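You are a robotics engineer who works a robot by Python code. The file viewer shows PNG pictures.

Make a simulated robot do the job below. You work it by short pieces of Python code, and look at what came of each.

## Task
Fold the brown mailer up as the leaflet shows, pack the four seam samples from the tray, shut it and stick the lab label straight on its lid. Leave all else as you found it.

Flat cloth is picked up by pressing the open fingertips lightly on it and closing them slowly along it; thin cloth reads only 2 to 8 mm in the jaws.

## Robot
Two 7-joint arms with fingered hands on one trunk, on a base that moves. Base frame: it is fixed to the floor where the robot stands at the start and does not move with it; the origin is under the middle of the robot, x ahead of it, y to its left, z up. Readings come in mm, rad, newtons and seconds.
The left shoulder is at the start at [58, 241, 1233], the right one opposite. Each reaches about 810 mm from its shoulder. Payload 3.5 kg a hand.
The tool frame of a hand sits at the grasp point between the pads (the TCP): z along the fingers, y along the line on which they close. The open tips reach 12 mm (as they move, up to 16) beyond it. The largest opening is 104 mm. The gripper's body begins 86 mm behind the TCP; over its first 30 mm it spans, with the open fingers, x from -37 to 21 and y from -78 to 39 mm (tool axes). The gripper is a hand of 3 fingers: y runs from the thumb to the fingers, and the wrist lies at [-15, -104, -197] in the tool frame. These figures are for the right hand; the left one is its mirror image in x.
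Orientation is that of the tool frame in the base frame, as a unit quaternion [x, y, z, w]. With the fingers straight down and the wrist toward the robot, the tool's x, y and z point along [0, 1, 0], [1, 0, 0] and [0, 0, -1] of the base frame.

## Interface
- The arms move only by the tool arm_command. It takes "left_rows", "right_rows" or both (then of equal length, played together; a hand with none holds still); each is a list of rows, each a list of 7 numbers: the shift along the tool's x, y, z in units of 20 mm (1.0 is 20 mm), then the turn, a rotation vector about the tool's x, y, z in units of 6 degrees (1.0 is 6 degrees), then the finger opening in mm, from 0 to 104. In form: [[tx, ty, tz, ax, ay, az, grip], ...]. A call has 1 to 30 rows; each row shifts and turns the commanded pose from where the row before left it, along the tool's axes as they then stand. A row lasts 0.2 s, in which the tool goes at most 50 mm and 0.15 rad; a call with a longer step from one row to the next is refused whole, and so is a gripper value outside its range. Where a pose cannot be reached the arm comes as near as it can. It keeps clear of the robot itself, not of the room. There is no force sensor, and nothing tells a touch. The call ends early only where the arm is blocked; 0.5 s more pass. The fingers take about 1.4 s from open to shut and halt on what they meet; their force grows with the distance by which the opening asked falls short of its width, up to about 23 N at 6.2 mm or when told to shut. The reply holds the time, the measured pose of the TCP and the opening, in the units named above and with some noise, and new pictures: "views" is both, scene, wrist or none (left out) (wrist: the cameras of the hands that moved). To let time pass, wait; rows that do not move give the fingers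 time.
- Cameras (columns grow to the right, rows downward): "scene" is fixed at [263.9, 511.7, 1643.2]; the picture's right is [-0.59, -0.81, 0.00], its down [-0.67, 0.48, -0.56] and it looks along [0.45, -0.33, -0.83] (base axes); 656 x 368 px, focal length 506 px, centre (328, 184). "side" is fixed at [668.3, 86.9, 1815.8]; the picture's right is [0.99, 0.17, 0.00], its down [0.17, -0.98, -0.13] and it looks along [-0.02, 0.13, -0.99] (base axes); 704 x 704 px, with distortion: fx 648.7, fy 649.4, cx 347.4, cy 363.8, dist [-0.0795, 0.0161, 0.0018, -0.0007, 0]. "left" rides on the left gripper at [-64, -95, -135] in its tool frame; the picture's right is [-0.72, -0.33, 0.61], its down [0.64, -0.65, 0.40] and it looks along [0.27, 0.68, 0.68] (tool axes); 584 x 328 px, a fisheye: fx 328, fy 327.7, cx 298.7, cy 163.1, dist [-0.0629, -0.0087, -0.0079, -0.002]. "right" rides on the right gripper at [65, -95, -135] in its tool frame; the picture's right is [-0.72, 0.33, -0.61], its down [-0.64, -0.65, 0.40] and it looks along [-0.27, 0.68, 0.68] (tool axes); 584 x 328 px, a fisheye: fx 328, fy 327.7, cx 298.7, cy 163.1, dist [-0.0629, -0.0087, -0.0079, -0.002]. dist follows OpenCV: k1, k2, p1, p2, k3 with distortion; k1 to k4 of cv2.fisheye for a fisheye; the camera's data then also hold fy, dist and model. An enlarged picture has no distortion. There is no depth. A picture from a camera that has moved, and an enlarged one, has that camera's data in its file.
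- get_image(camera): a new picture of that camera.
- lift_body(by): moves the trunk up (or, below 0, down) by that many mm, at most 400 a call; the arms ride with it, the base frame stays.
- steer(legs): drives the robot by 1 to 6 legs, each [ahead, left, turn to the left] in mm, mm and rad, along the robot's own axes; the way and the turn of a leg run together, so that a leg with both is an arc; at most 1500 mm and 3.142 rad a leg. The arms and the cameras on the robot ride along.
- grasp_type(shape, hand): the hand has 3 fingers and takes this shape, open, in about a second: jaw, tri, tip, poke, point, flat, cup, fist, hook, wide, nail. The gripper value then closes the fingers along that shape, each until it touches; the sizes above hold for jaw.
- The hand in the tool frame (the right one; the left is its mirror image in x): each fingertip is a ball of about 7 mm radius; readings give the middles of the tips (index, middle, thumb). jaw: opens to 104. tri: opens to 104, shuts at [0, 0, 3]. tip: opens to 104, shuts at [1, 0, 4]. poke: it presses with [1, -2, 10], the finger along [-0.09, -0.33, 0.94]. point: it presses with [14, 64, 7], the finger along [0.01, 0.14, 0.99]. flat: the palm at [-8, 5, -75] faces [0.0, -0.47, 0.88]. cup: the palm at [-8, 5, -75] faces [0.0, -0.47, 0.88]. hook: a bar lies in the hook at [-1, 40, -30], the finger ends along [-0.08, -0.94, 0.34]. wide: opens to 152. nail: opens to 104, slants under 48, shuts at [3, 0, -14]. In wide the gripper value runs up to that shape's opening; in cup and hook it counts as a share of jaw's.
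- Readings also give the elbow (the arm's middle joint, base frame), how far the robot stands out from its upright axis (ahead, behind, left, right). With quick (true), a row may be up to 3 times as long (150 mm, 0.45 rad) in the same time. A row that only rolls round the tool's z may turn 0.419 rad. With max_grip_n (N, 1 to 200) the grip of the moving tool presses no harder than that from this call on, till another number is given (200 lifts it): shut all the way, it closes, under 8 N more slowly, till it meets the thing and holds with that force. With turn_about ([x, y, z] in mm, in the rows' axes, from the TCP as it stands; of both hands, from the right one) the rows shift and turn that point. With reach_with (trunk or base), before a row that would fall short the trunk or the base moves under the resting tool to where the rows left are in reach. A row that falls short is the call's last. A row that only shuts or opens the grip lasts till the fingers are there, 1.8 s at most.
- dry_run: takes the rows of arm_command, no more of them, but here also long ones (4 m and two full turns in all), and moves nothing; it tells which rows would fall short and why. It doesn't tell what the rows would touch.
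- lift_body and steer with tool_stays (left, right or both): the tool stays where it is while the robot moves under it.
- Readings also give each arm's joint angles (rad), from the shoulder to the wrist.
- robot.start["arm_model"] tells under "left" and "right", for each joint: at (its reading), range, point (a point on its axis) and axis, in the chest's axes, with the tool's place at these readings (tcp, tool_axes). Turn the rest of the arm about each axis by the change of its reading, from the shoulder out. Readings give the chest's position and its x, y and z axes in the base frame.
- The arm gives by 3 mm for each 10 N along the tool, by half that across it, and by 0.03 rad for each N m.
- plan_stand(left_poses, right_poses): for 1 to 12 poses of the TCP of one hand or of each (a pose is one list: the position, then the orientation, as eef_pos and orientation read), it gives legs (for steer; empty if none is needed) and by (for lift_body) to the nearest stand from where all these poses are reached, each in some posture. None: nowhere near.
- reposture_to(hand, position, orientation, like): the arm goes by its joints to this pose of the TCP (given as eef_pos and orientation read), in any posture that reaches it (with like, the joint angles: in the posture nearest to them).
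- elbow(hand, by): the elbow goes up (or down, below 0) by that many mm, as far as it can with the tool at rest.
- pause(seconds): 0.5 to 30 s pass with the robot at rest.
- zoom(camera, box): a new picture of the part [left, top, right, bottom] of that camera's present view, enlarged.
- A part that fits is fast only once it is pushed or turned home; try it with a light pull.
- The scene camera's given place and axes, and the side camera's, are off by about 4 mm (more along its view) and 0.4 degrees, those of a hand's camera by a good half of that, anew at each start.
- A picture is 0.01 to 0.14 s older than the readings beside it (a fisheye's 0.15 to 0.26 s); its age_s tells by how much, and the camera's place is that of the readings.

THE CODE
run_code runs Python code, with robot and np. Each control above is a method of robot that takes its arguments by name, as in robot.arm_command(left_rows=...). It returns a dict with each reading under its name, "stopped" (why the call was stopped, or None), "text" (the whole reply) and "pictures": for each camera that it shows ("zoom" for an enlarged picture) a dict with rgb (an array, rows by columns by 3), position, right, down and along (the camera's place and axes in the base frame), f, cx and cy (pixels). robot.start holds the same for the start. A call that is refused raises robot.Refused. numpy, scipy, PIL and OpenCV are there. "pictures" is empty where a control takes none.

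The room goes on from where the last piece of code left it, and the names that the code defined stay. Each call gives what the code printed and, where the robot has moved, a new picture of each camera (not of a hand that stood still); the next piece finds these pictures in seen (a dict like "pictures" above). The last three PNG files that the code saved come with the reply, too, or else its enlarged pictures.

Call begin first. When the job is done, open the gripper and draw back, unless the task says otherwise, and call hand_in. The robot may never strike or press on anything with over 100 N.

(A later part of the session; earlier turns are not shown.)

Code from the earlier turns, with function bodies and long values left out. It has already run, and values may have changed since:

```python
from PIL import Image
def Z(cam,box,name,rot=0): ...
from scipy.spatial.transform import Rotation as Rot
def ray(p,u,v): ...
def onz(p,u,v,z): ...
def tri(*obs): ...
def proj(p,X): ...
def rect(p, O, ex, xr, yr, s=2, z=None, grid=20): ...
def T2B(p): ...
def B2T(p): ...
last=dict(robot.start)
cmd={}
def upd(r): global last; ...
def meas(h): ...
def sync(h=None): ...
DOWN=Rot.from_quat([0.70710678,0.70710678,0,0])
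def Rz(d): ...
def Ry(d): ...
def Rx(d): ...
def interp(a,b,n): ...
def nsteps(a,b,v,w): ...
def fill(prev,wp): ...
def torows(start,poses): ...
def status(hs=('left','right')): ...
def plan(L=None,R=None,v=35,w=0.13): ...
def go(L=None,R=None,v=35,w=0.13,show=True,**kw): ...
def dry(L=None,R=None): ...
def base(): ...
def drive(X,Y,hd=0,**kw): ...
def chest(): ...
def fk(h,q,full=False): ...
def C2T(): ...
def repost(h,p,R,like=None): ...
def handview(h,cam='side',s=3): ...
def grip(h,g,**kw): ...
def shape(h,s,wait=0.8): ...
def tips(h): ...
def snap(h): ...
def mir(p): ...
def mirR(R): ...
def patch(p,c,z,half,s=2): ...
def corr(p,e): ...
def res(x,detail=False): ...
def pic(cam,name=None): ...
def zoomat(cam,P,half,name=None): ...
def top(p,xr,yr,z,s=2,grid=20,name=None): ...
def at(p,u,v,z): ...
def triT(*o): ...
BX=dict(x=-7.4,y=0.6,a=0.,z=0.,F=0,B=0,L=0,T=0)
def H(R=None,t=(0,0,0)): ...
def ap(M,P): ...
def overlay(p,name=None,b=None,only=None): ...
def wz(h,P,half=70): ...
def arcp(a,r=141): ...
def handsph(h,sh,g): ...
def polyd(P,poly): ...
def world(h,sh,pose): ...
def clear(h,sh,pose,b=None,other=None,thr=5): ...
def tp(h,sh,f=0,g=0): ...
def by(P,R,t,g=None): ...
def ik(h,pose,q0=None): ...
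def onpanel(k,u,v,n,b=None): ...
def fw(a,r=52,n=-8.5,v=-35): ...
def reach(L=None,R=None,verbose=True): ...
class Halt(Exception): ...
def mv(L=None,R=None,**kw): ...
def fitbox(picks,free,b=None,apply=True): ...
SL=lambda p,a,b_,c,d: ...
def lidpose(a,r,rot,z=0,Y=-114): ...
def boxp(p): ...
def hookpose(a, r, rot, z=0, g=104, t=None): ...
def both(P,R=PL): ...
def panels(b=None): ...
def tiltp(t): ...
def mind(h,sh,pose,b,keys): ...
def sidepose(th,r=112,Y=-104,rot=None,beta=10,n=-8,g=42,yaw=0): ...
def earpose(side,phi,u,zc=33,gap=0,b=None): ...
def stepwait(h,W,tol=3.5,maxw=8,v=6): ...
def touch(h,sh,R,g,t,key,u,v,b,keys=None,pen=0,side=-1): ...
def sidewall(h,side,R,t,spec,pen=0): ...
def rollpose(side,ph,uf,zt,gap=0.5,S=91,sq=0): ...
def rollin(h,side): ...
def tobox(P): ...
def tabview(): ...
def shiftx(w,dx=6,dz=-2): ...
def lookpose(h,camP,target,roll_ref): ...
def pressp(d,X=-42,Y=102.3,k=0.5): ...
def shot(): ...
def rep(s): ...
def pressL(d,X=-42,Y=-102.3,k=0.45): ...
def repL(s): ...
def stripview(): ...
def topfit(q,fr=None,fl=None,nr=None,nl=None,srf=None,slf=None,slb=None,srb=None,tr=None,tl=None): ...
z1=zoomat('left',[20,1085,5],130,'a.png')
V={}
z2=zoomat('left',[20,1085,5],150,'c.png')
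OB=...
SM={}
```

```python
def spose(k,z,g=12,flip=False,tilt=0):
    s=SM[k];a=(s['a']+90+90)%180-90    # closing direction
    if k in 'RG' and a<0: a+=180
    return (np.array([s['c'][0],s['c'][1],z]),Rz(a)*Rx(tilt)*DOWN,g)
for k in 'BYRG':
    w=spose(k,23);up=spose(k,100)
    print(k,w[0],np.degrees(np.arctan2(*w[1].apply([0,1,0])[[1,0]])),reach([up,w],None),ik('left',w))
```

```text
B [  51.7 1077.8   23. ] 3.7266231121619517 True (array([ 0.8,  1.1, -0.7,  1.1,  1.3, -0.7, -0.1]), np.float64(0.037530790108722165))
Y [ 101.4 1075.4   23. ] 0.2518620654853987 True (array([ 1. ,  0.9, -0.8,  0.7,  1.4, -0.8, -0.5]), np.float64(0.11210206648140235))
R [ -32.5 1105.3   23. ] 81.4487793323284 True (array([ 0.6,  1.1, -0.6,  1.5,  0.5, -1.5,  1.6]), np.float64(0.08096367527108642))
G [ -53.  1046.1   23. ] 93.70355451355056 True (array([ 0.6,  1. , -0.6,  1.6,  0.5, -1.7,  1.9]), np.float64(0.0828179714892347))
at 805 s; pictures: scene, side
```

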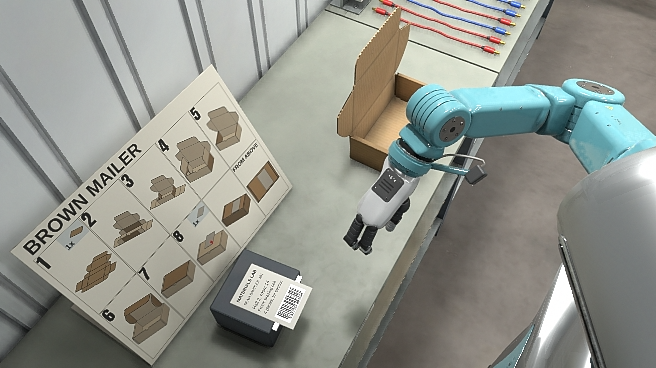

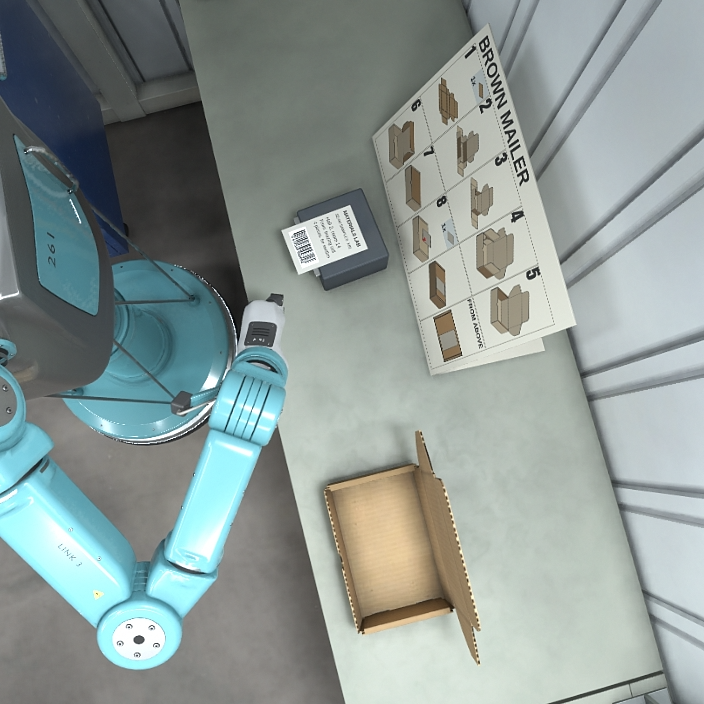

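```python
def servo(h,w,n=2,v=5):
    # remove the steady offset between commanded and measured place
    for i in range(n):
        e=np.mean([upd(robot.pause(seconds=0.5)) and meas(h)[0] for _ in range(2)],axis=0)-w[0]
        if np.abs(e).max()<0.5: break
        go(**{h[0].upper():[(cmd[h][0]-e,None,None)]},v=v,show=False)
    return cmd[h][0]-w[0]
mv(L=[spose('B',80),spose('B',33)],v=15)
off=servo('left',spose('B',33));print(off);status(['left'])
def tipview(name=None,half=45,h='left'):
    p,R=meas(h)[:2];return zoomat(h,p+R.apply([0,0,8]),half,name)
z=tipview('a.png')
print(last['left_fingertips'])
```

```text
left pos [  51.8 1078.3   31. ] err [ 0.1  0.4 -2. ] rot err deg [ 0.1 -0.1  0.1] grip 10.4 J [0.7, 1.06, -0.57, 1.1, 1.26, -0.78, -0.15]
[ 0.5 -1.   1.9]
left pos [  52.  1078.7   33.7] err [-0.2  1.9 -1.2] rot err deg [-0.1 -0.1  0.1] grip 10.4 J [0.71, 1.06, -0.57, 1.1, 1.26, -0.79, -0.15]
[[-6.0, 12.8, 3.5], [11.2, 12.0, 4.1], [0.4, -14.0, 3.4]]
at 811 s; pictures: scene, left, side, a.png
```

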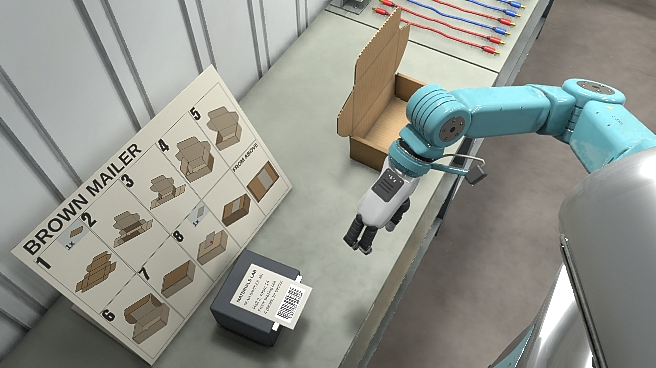

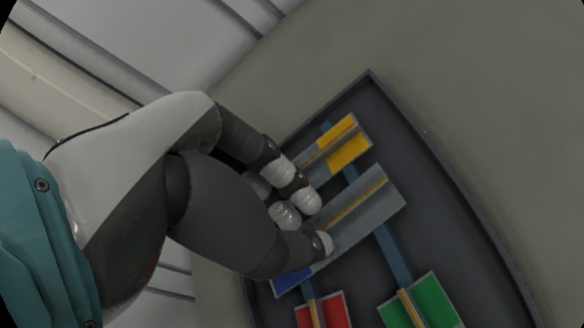

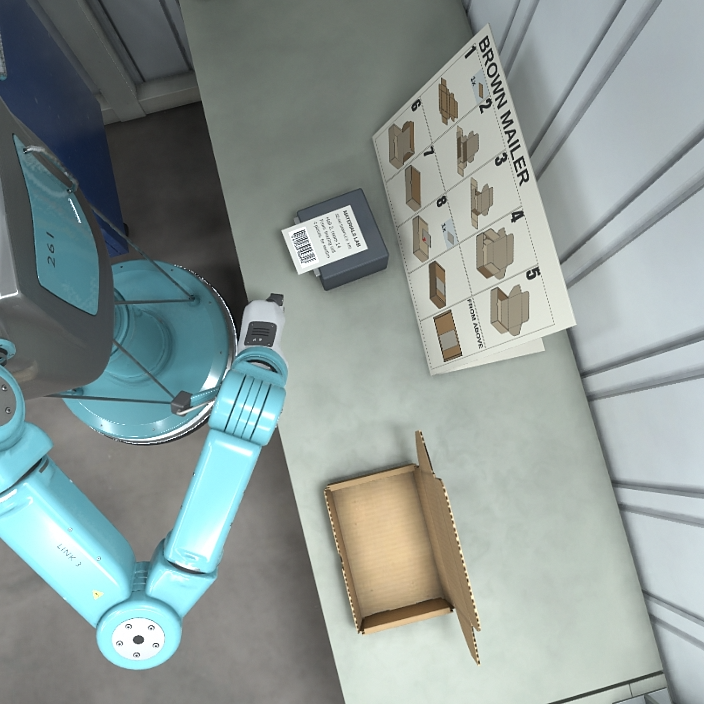

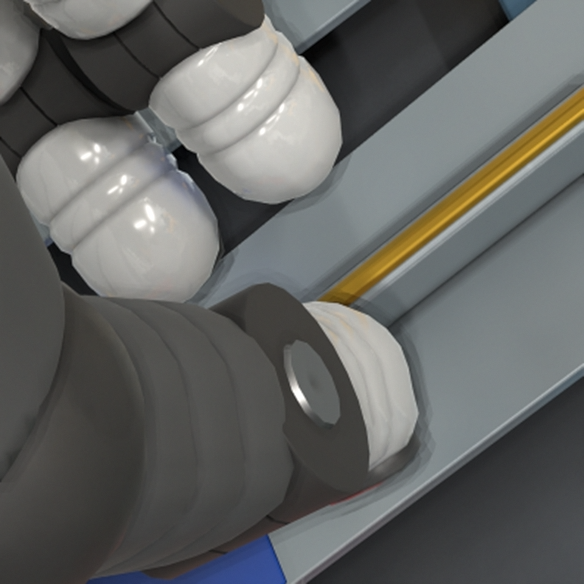

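```python
def zmeas(h,n=3):
    return np.mean([upd(robot.pause(seconds=0.5)) and meas(h)[0] for _ in range(n)],axis=0)
for z in (28,25,23,21,19):
    w=spose('B',z);mv(L=[(w[0]+off,w[1],12)],v=3,show=False);print(z,zmeas('left',2))
z=tipview('a.png')
```

```text
28 [  51.7 1078.6   28.5]
25 [  51.7 1077.9   26.4]
23 [  52.4 1077.9   26.3]
21 [  51.9 1077.7   26.5]
19 [  51.9 1077.6   25.5]
at 820 s; pictures: scene, left, side, a.png
```

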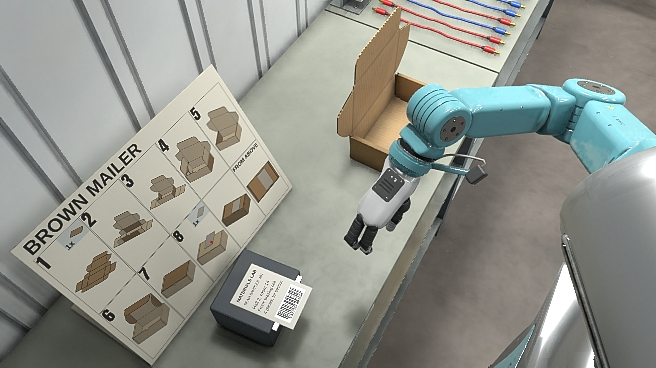

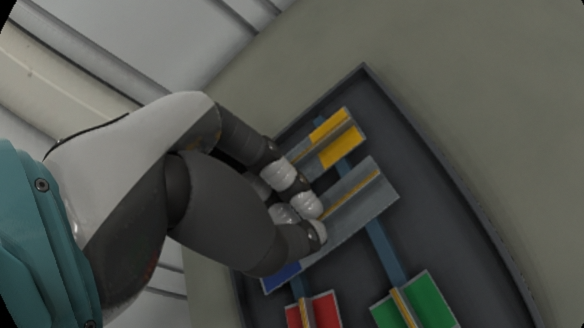

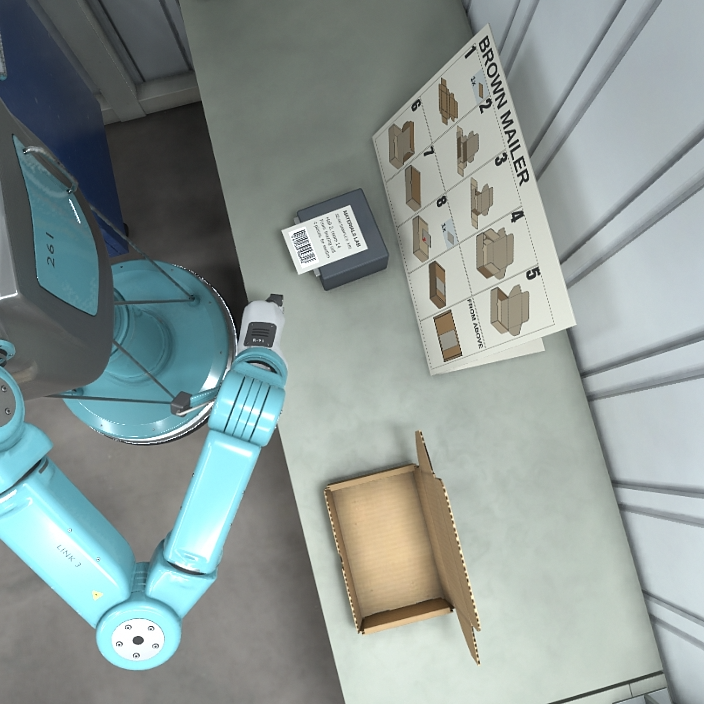

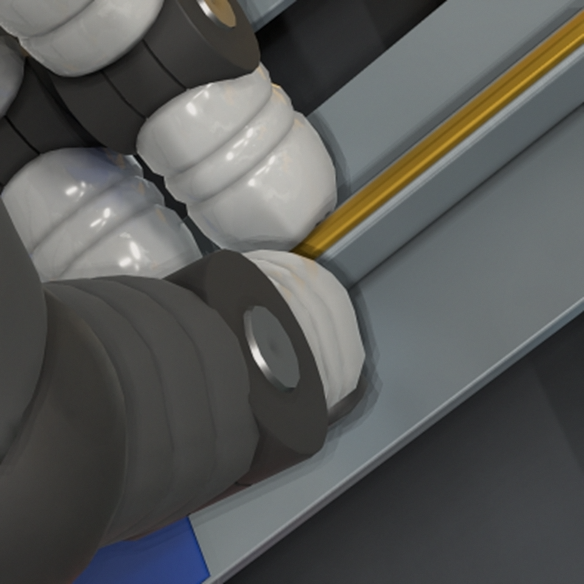

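```python
print(last['left_grip_width'],last['left_fingertips'])
w=spose('B',23.5);mv(L=[(w[0]+off,w[1],12)],v=3,show=False)
grip('left',0,max_grip_n=200);upd(robot.pause(seconds=1.0));print(last['left_grip_width'],last['left_fingertips'],meas('left')[0])
ims=[tipview(half=70)['rgb']]
w=spose('B',32);mv(L=[(w[0]+off,w[1],0)],v=2);upd(robot.pause(seconds=1.0));print(last['left_grip_width'],last['left_fingertips'])
ims.append(tipview(half=70)['rgb'])
Image.fromarray(np.hstack(ims)).save('a.png')
```

```text
10.8 [[-6.8, 7.7, 1.9], [11.4, 10.9, 3.2], [-0.9, -8.6, 0.6]]
3.4 [[-6.2, 6.4, 1.9], [11.5, 8.1, 3.6], [-1.5, -2.6, 1.0]] [  52.5 1079.    28. ]
left pos [  51.2 1078.8   32.9] err [-1.  2. -1.] rot err deg [ 0.  0. -0.] grip 0.0 J [0.7, 1.07, -0.56, 1.11, 1.25, -0.79, -0.14]
0.0 [[-4.6, 3.3, 3.3], [11.1, 4.0, 3.2], [2.1, 0.2, 1.5]]
at 825 s; pictures: scene, left, side, a.png
```

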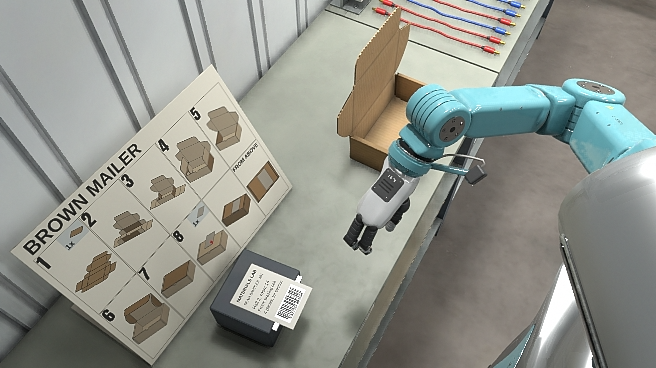

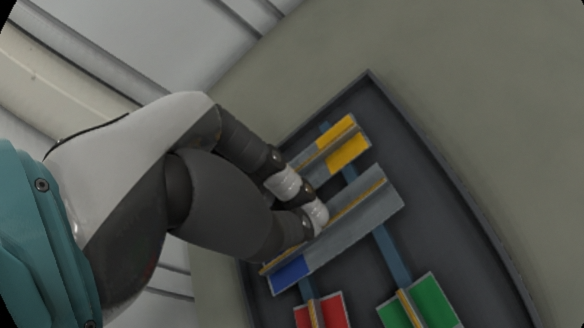

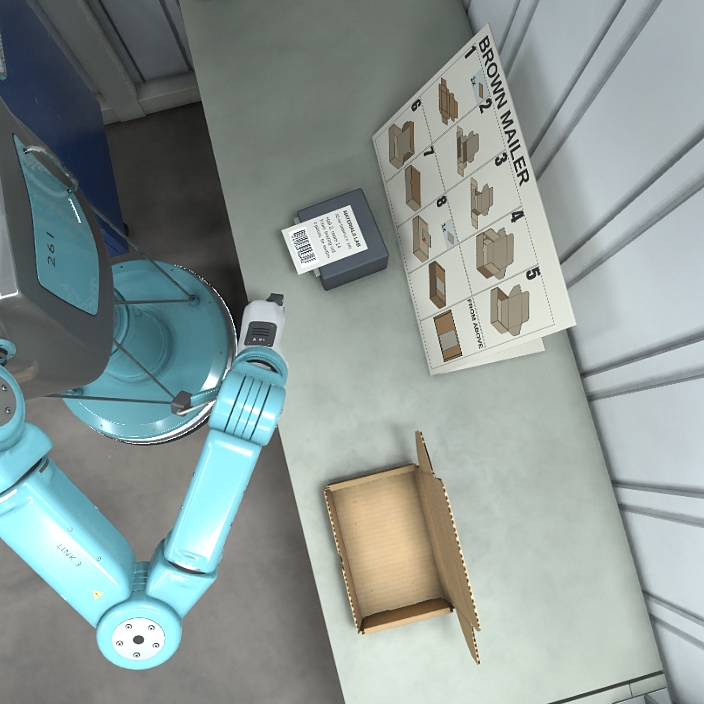

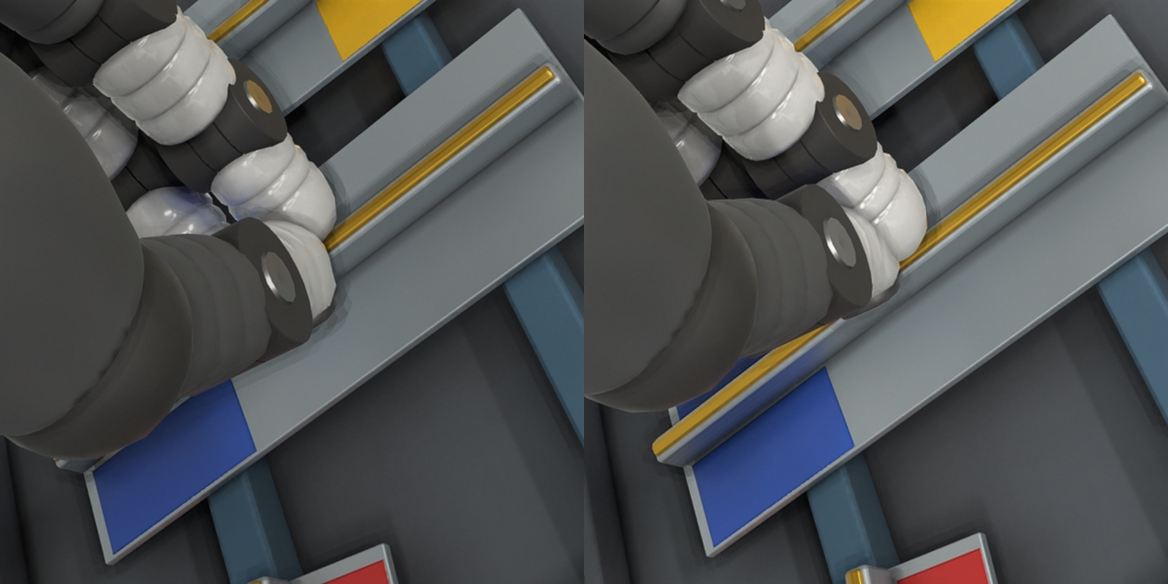

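```python
w=spose('B',60);mv(L=[(w[0]+off,w[1],20)],v=10)
shape('left','nail',1.5)
grip('left',14);upd(robot.pause(seconds=1.5));print(last['left_grip_width'],last['left_fingertips'])
z=tipview('a.png',half=70)
```

```text
left pos [  51.7 1078.    60.9] err [-0.5  1.2 -1. ] rot err deg [ 0.  0. -0.] grip 19.6 J [0.72, 1.11, -0.55, 1.18, 1.25, -0.84, -0.09]
14.8 [[-2.6, 14.8, -14.1], [9.4, -4.0, -47.5], [-1.9, -15.2, -15.6]]
at 833 s; pictures: scene, left, side, a.png
```

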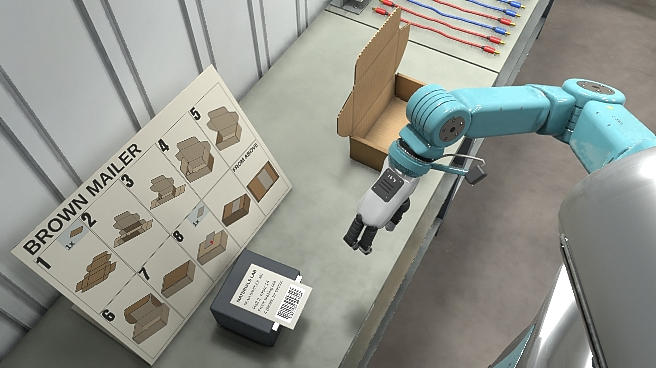

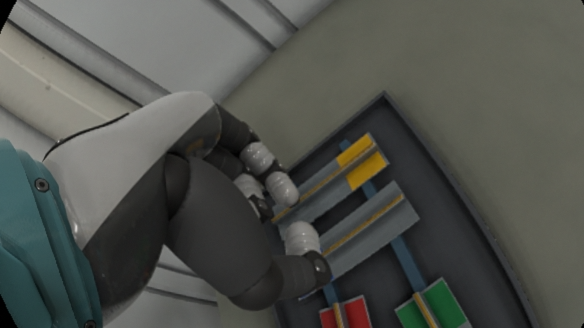

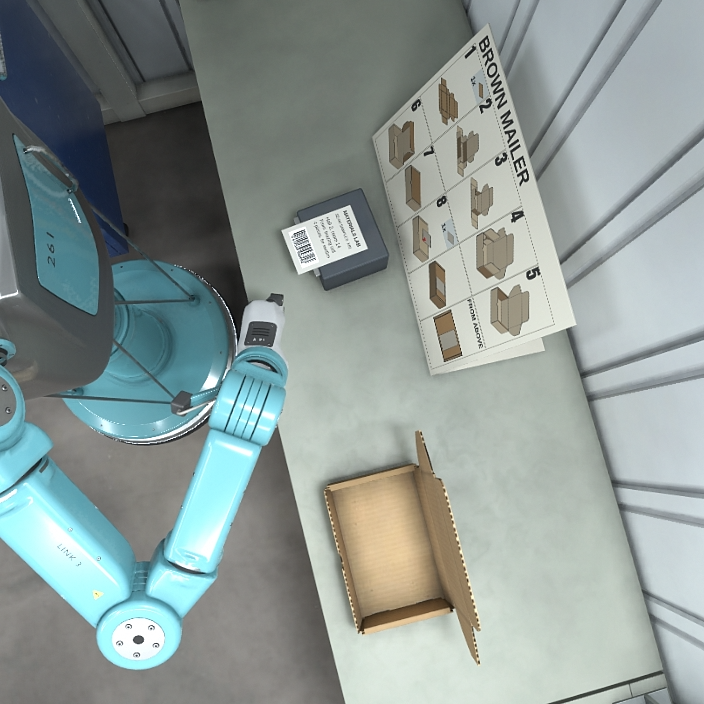

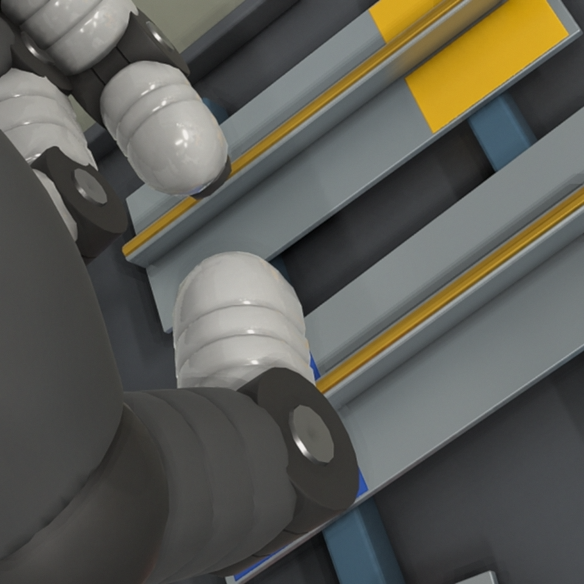

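```python
def npose(k,z,g=14):
    w=spose(k,z,g);return by(w[0],w[1],[-2.3,-0.2,0],g)
mv(L=[npose('G',70),npose('G',22)],v=15)
off=servo('left',npose('G',22));print(off)
for z in (14,11,9,7,5):
    w=npose('G',z);mv(L=[(w[0]+off,w[1],14)],v=3,show=False);m=zmeas('left',2);print(z,m,last['left_fingertips'])
    if m[2]-z>1.8: break
z=tipview('a.png',half=80)
```

```text
left pos [ -57.1 1046.3   21.6] err [-1.8  0.1 -0.4] rot err deg [ 0.2 -0.  -0.2] grip 14.8 J [0.53, 1.0, -0.54, 1.62, 0.44, -1.75, 1.91]
[-0.2 -1.1  1.3]
14 [ -57.3 1046.2   13.8] [[-3.0, 14.8, -12.9], [9.4, -4.0, -47.5], [-1.9, -15.2, -15.6]]
11 [ -56.  1045.5   11.4] [[-3.0, 14.8, -12.9], [9.4, -4.0, -47.5], [-1.9, -15.2, -15.6]]
9 [ -57.3 1045.6    8.4] [[-3.0, 14.8, -12.9], [9.4, -4.0, -47.5], [-1.9, -15.2, -15.6]]
7 [ -56.7 1045.6    8.7] [[-3.2, 15.3, -14.1], [9.4, -4.0, -47.5], [-1.9, -15.2, -15.6]]
5 [ -55.9 1046.     8.1] [[-2.7, 14.5, -13.6], [9.4, -4.0, -47.5], [-2.8, -14.2, -14.4]]
at 847 s; pictures: scene, left, side, a.png
```

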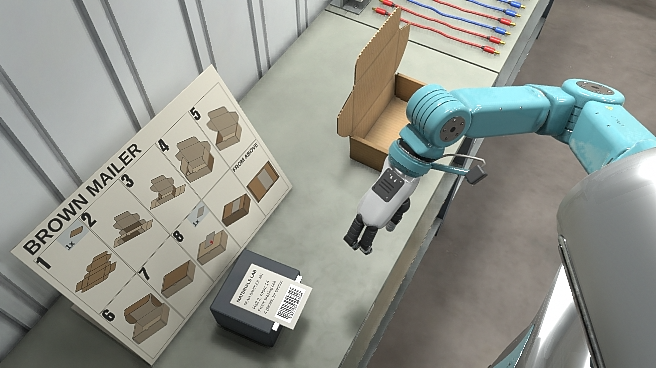

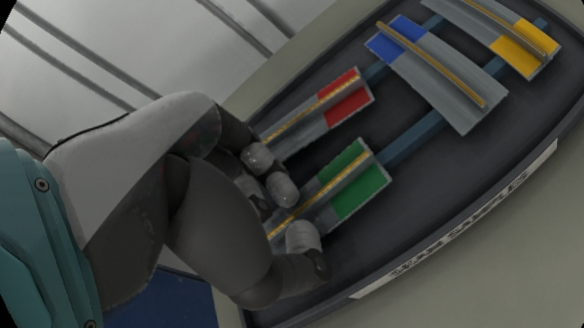

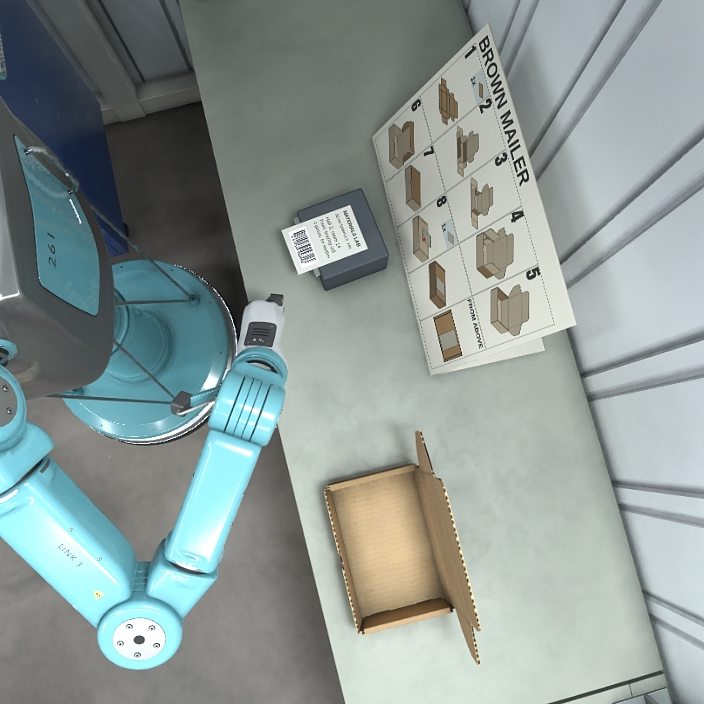

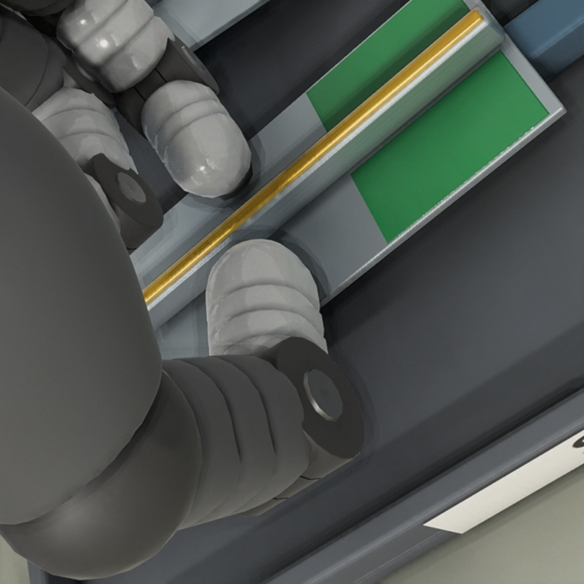

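```python
w=npose('G',6.5);mv(L=[(w[0]+off,w[1],14)],v=3,show=False)
grip('left',0,max_grip_n=6);upd(robot.pause(seconds=1.5));print(last['left_grip_width'],last['left_fingertips'],meas('left')[0])
ims=[tipview(half=80)['rgb']]
w=npose('G',15);mv(L=[(w[0]+off,w[1],0)],v=3);upd(robot.pause(seconds=1.0));print(last['left_grip_width'],last['left_fingertips'])
ims.append(tipview(half=80)['rgb'])
Image.fromarray(np.hstack(ims)).save('a.png')
```

```text
0.6 [[-4.6, 5.5, -14.2], [9.6, -4.3, -58.0], [-3.2, -10.2, -14.9]] [ -55.7 1045.9    8.1]
left pos [ -56.  1044.9   14.3] err [-0.5 -0.1 -2.1] rot err deg [ 0.1 -0.  -0.3] grip 0.0 J [0.52, 0.99, -0.54, 1.61, 0.42, -1.74, 1.92]
0.0 [[-4.3, 4.8, -13.4], [9.2, -2.9, -57.5], [-3.2, -10.2, -14.9]]
at 852 s; pictures: scene, left, side, a.png
```

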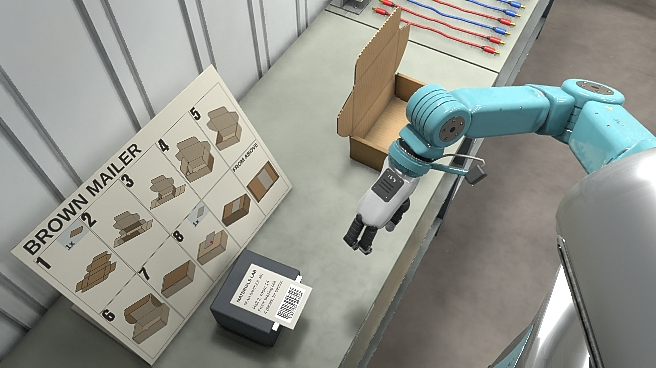

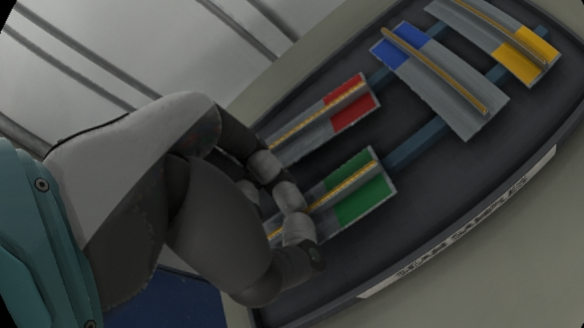

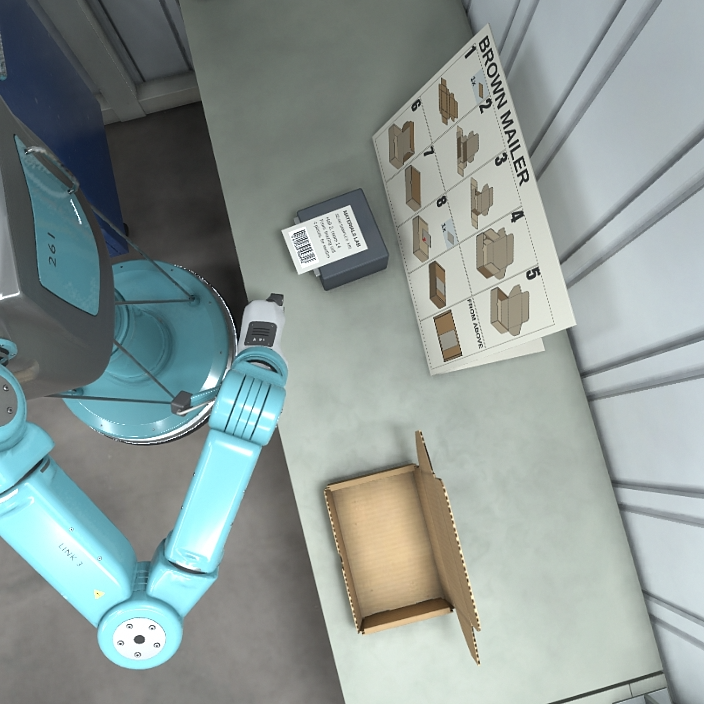

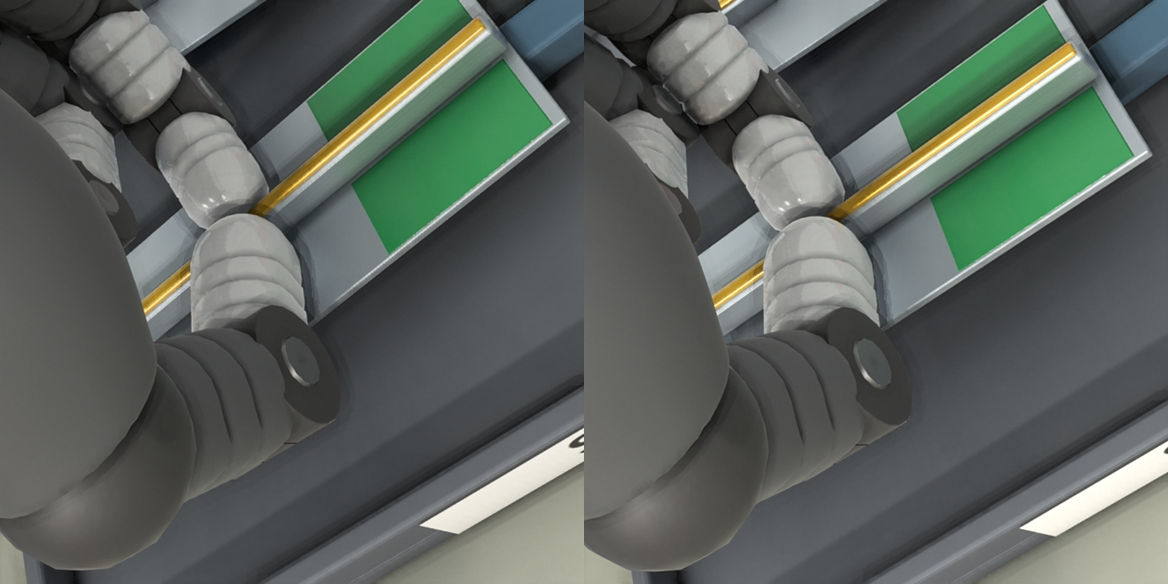

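```python
w=npose('G',24);mv(L=[(w[0]+off,w[1],0)],v=3);upd(robot.pause(seconds=1.0));print(last['left_grip_width'],last['left_fingertips'])
z=tipview('a.png',half=110)
```

```text
left pos [ -57.  1045.5   25.2] err [-1.5  0.6 -0.1] rot err deg [ 0.2  0.1 -0.3] grip 0.0 J [0.52, 1.0, -0.53, 1.63, 0.43, -1.76, 1.91]
0.0 [[-4.3, 4.8, -13.4], [9.2, -2.9, -57.5], [-3.2, -10.2, -14.9]]
at 854 s; pictures: scene, left, side, a.png
```

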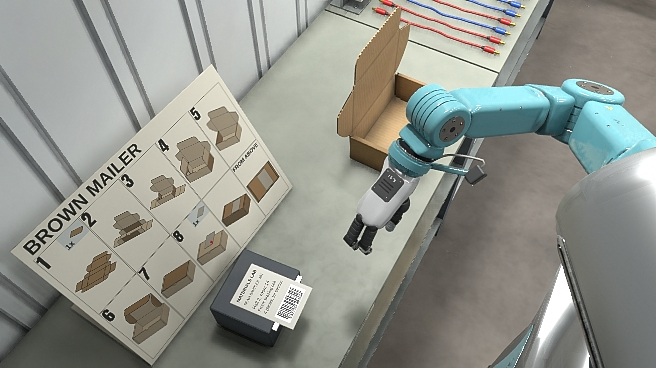

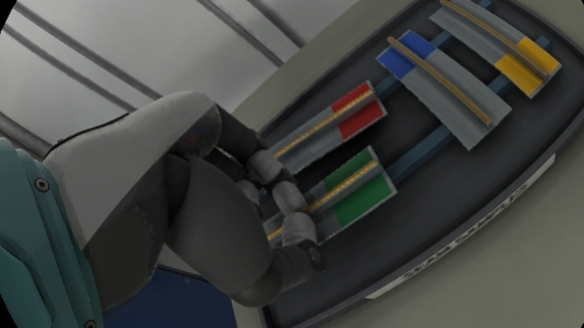

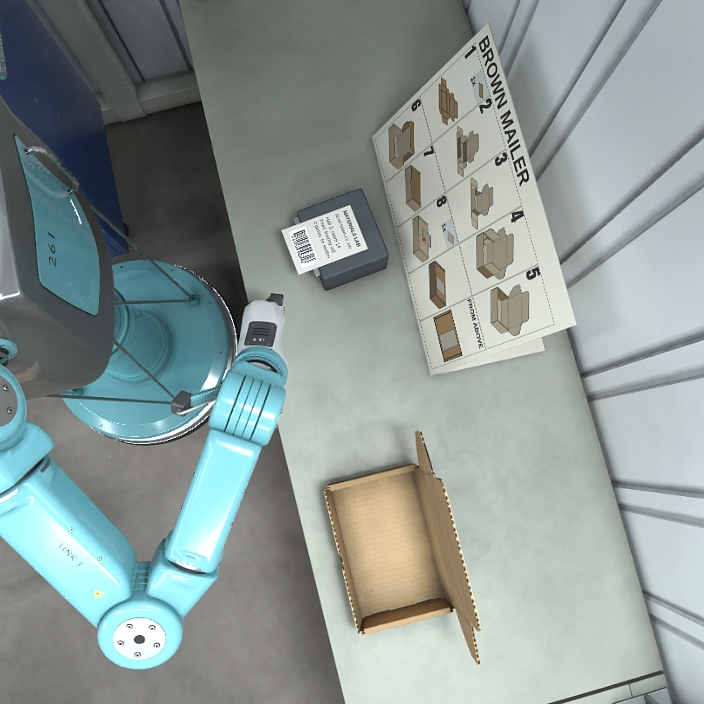

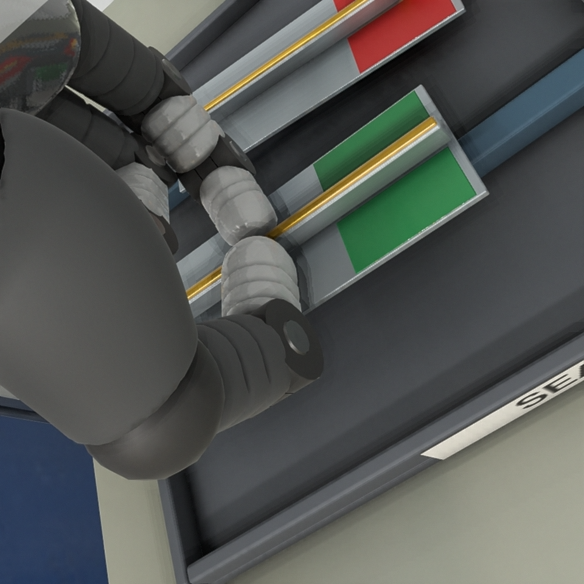

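```python
def hz(): return robot.zoom(camera='left',box=[250,120,410,280])['pictures']['zoom']['rgb']
ims=[hz()]
upd(robot.pause(seconds=10));ims.append(hz())
c=cmd['left'][0].copy()
mv(L=[(c+[0,-14,0],None,None),(c+[0,6,0],None,None),(c+[0,0,12],None,None),(c,None,None)],v=20);upd(robot.pause(seconds=0.8));ims.append(hz())
Image.fromarray(np.hstack(ims)).save('a.png');print(last['left_grip_width'],last['left_fingertips'])
```

```text
left pos [ -56.9 1045.1   24.2] err [-1.3  0.1 -1.1] rot err deg [ 0.2  0.1 -0.3] grip 0.0 J [0.52, 1.0, -0.52, 1.63, 0.43, -1.76, 1.9]
0.0 [[-4.3, 5.7, -14.0], [9.2, -2.9, -57.5], [-4.7, -9.4, -15.4]]
at 866 s; pictures: scene, side, a.png
```

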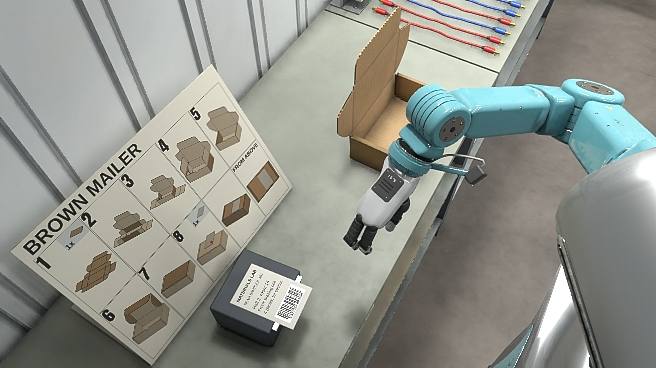

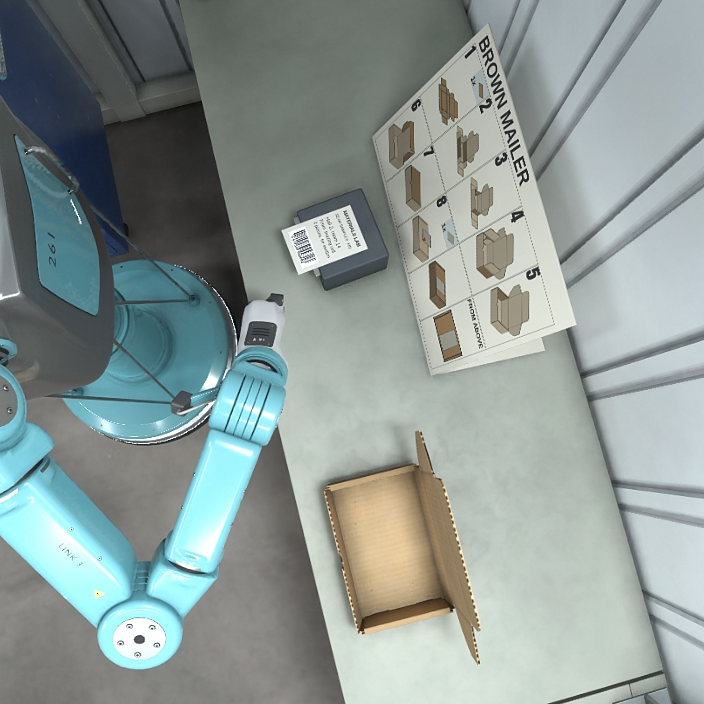

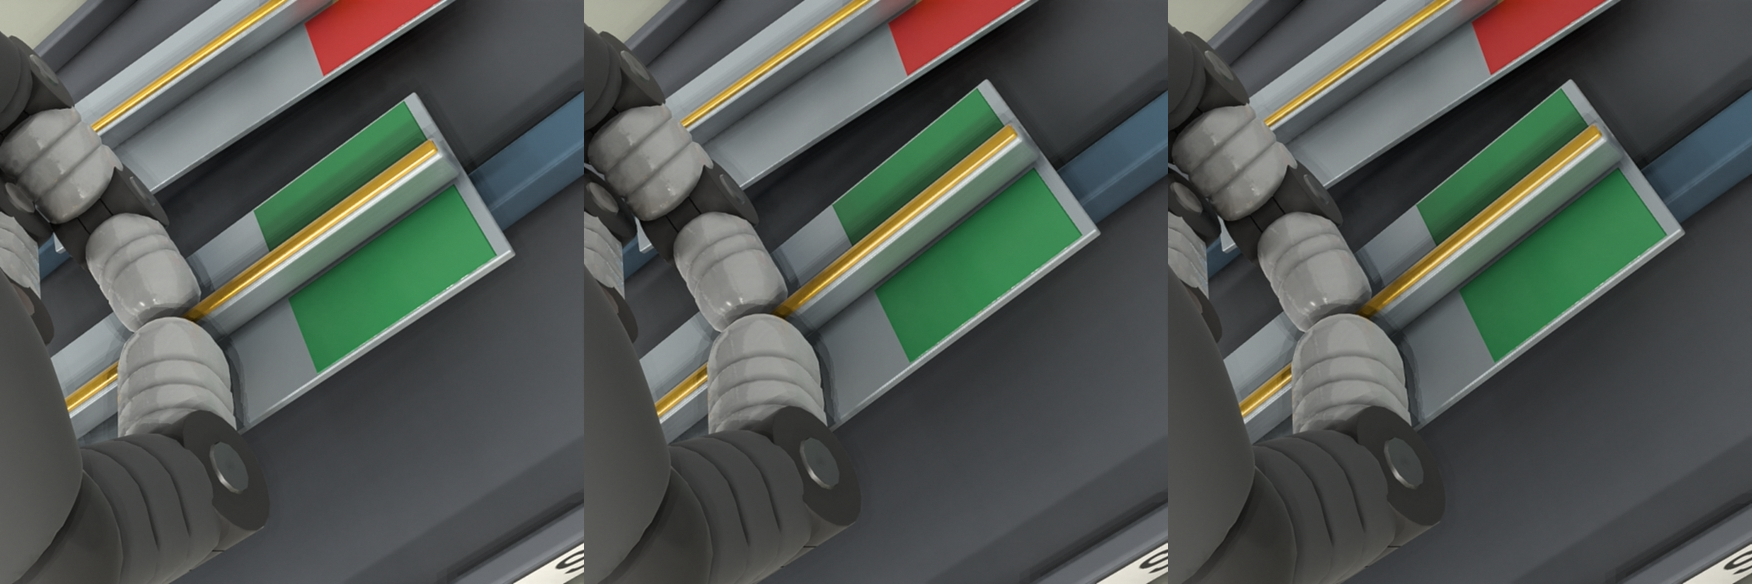

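```python
P,r,N=world('left','nail',(np.zeros(3),Rot.identity(),4))
for n in sorted(set(N)):
    i=[j for j in range(len(N)) if N[j]==n];print(n,P[i].min(0),P[i].max(0),r[i].max())
for Y in (-70,-62,-55,-20,20,40,50,55):
    for g in (3,14):
        print(Y,g,clear('left','nail',(boxp([3,Y,0]),Rz(-90)*DOWN,g),thr=8))
```

```text
I1 [ -9.  33. -80.] [ -5.2  41.6 -34.3] 8.5
I2 [ -5.2  25.2 -34.3] [ -3.   41.6 -14.9] 8.0
I3 [ -3.    6.3 -14.9] [ -1.5  25.2 -13.7] 7.3
M1 [  9.5  32.  -81. ] [ 10.  33. -30.] 8.5
M2 [  9.2   3.  -31. ] [  9.5  32.  -30. ] 8.0
M3 [  9.  -3. -46.] [  9.2   3.  -31. ] 7.3
T1 [ -8.  -40.3 -95. ] [ -4.3 -28.  -52. ] 14.0
T2 [ -4.3 -40.3 -52. ] [ -2.1 -31.  -20.2] 11.0
T3 [ -2.1 -31.  -20.2] [ -0.6  -8.9 -14.1] 8.5
cam [ -68. -103. -145.] [ -20.  -80. -135.] 20.0
palm [  -8.  -45. -118.] [ 12.  24. -87.] 18.0
wrist [  15. -104. -197.] [  15.  -66. -145.] 45.0
-70 3 base-I3 5.1; FEr-I1 -3.2; BEr-M1 -5.0; Sr-I1 -8.9; Pr-I1 -8.8; Ir-M1 -8.3; table-I3 6.7
-70 14 base-I3 5.1; FEr-I2 -2.5; BEr-M1 -5.0; Sr-I1 -8.9; Pr-I1 -8.3; Ir-M1 -8.3; table-I3 6.7
-62 3 base-I3 5.1; FEr-I1 -2.3; BEr-I1 0.2; Sr-I1 -3.6; Pr-I1 -4.1; Ir-I2 -8.7; table-I3 6.7
-62 14 base-I3 5.1; FEr-I1 -3.1; BEr-I2 -0.7; Sr-I1 -8.1; Pr-I1 -5.0; Ir-I1 -8.3; table-I3 6.7
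-55 3 base-I3 5.1; FEr-I1 2.9; BEr-I1 4.4; Sr-I1 3.4; Pr-I1 2.9; Ir-I1 -4.9; table-I3 6.7
-55 14 base-I3 5.1; FEr-I1 -0.6; BEr-I1 1.4; Sr-I1 -1.1; Pr-I1 1.4; Ir-I1 -8.3; table-I3 6.7
-20 3 base-I3 5.1; table-I3 6.7
-20 14 base-I3 5.1; table-I3 6.7
20 3 base-I3 5.1; table-I3 6.7
20 14 base-I3 5.1; table-I3 6.7
40 3 base-I3 5.1; table-I3 6.7
40 14 base-I3 5.1; table-I3 6.7
50 3 base-I3 5.1; FEl-T1 6.3; BEl-T1 6.9; Sl-T1 6.5; Pl-T1 3.6; Il-T1 -0.9; table-I3 6.7
50 14 base-I3 5.1; FEl-T1 5.6; BEl-T1 6.2; Sl-T1 5.8; Pl-T1 2.9; Il-T1 -1.6; table-I3 6.7
55 3 base-I3 5.1; FEl-T1 1.9; BEl-T1 2.7; Sl-T1 1.5; Pl-T1 -1.4; Il-T1 -5.9; table-I3 6.7
55 14 base-I3 5.1; FEl-T1 1.3; BEl-T1 2.1; Sl-T1 0.8; Pl-T1 -1.9; Il-T1 -6.6; table-I3 6.7
at 866 s; pictures: none, as the robot has not moved
```

```python
def carry():
    c=cmd['left']
    mv(L=[(np.array([c[0][0],c[0][1],70.]),None,None)],v=8,show=False)
    mv(L=[(np.array([-40,950,110.]),Rz(40 if np.degrees(np.arctan2(*c[1].apply([0,1,0])[[1,0]]))>40 else 0)*DOWN,None),(np.array([-50,820,125.]),Rz(-25)*DOWN,None)],v=14,w=0.08)
    ims=[hz()]
    drive(-510,0,0)
    ims.append(hz());return ims
ims=carry();Image.fromarray(np.hstack(ims)).save('a.png');status()
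```

```text
left pos [-51.4 820.2 124.1] err [-1.4  0.2 -0.9] rot err deg [ 0.2  0.2 -0.2] grip 0.0 J [0.55, 1.3, -0.57, 2.18, 1.07, -0.98, 0.35]
None (array([-509.8,    3. ]), np.float64(-0.03634020141923928))
left pos [-67.4 304.3 123. ] err [0. 0. 0.] rot err deg [0. 0. 0.] grip 0.0 J [0.55, 1.3, -0.57, 2.18, 1.07, -0.98, 0.35]
right pos [-139.8 -194.2  150.2] err [0. 0. 0.] rot err deg [0. 0. 0.] grip 38.4 J [0.58, 1.05, -0.46, 2.31, 1.43, -1.28, -0.31]
at 877 s; pictures: scene, right, left, side, a.png
```

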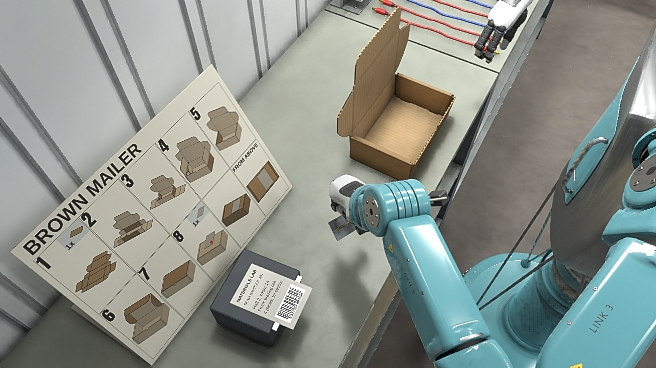

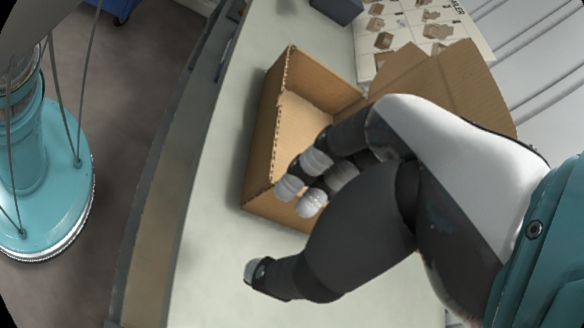

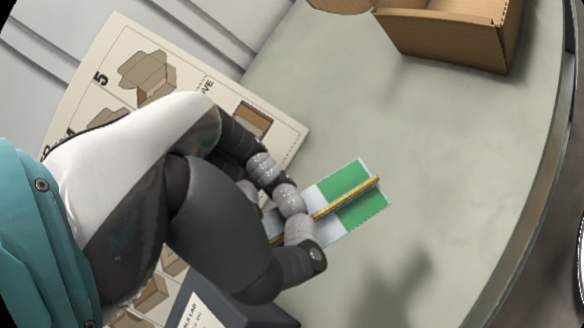

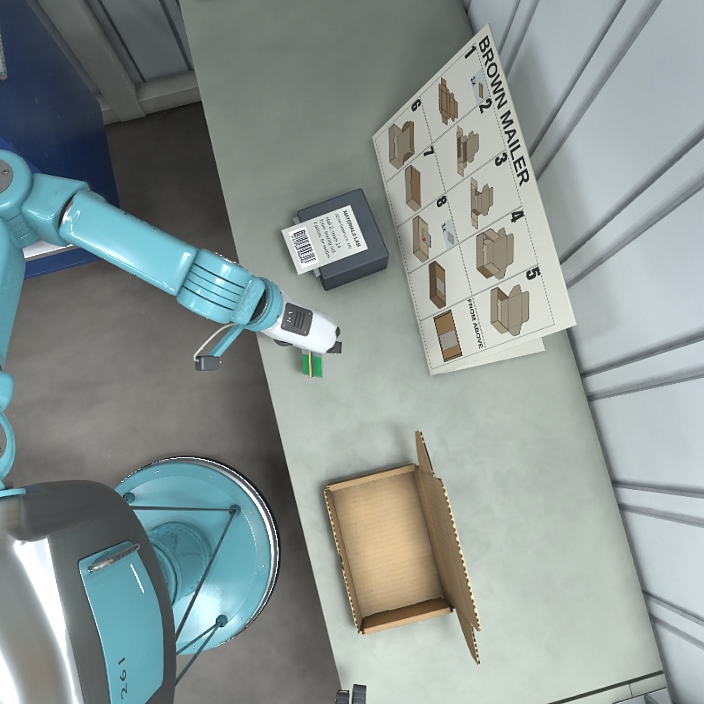

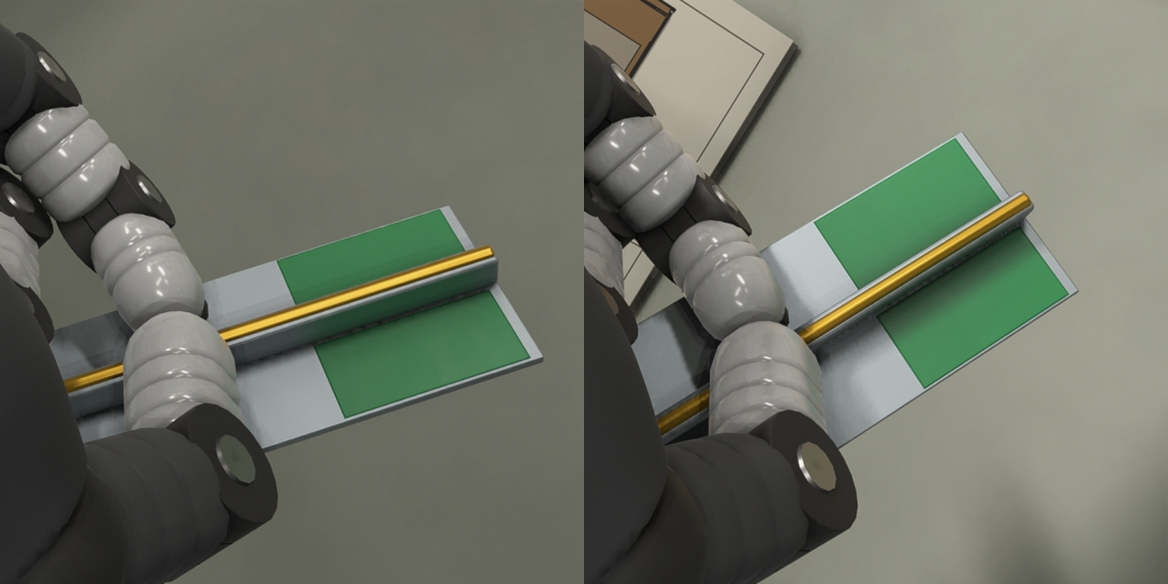

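```python
RN=Rz(BX['a']-90)*DOWN
def bpose(Y,z,g=0,X=1,R=None): return by(boxp([X,Y,z]),R or RN,[-3,-2,0],g)
mv(L=[(np.array([-45,140,100.]),Rz(-70)*DOWN,None),bpose(10,92,X=-3),bpose(-15,25,X=-2)],v=18,w=0.11)
Image.fromarray(hz()).save('a.png');q=zoomat('side',boxp([10,0,0]),110,'b.png')
```

```text
left pos [-25.8 -22.7  26. ] err [2.3 0.7 1. ] rot err deg [-0.  -0.1  0.3] grip 0.0 J [0.99, 0.22, -1.04, 1.35, 1.23, -1.18, -0.75]
at 882 s; pictures: scene, left, side, a.png, b.png
```

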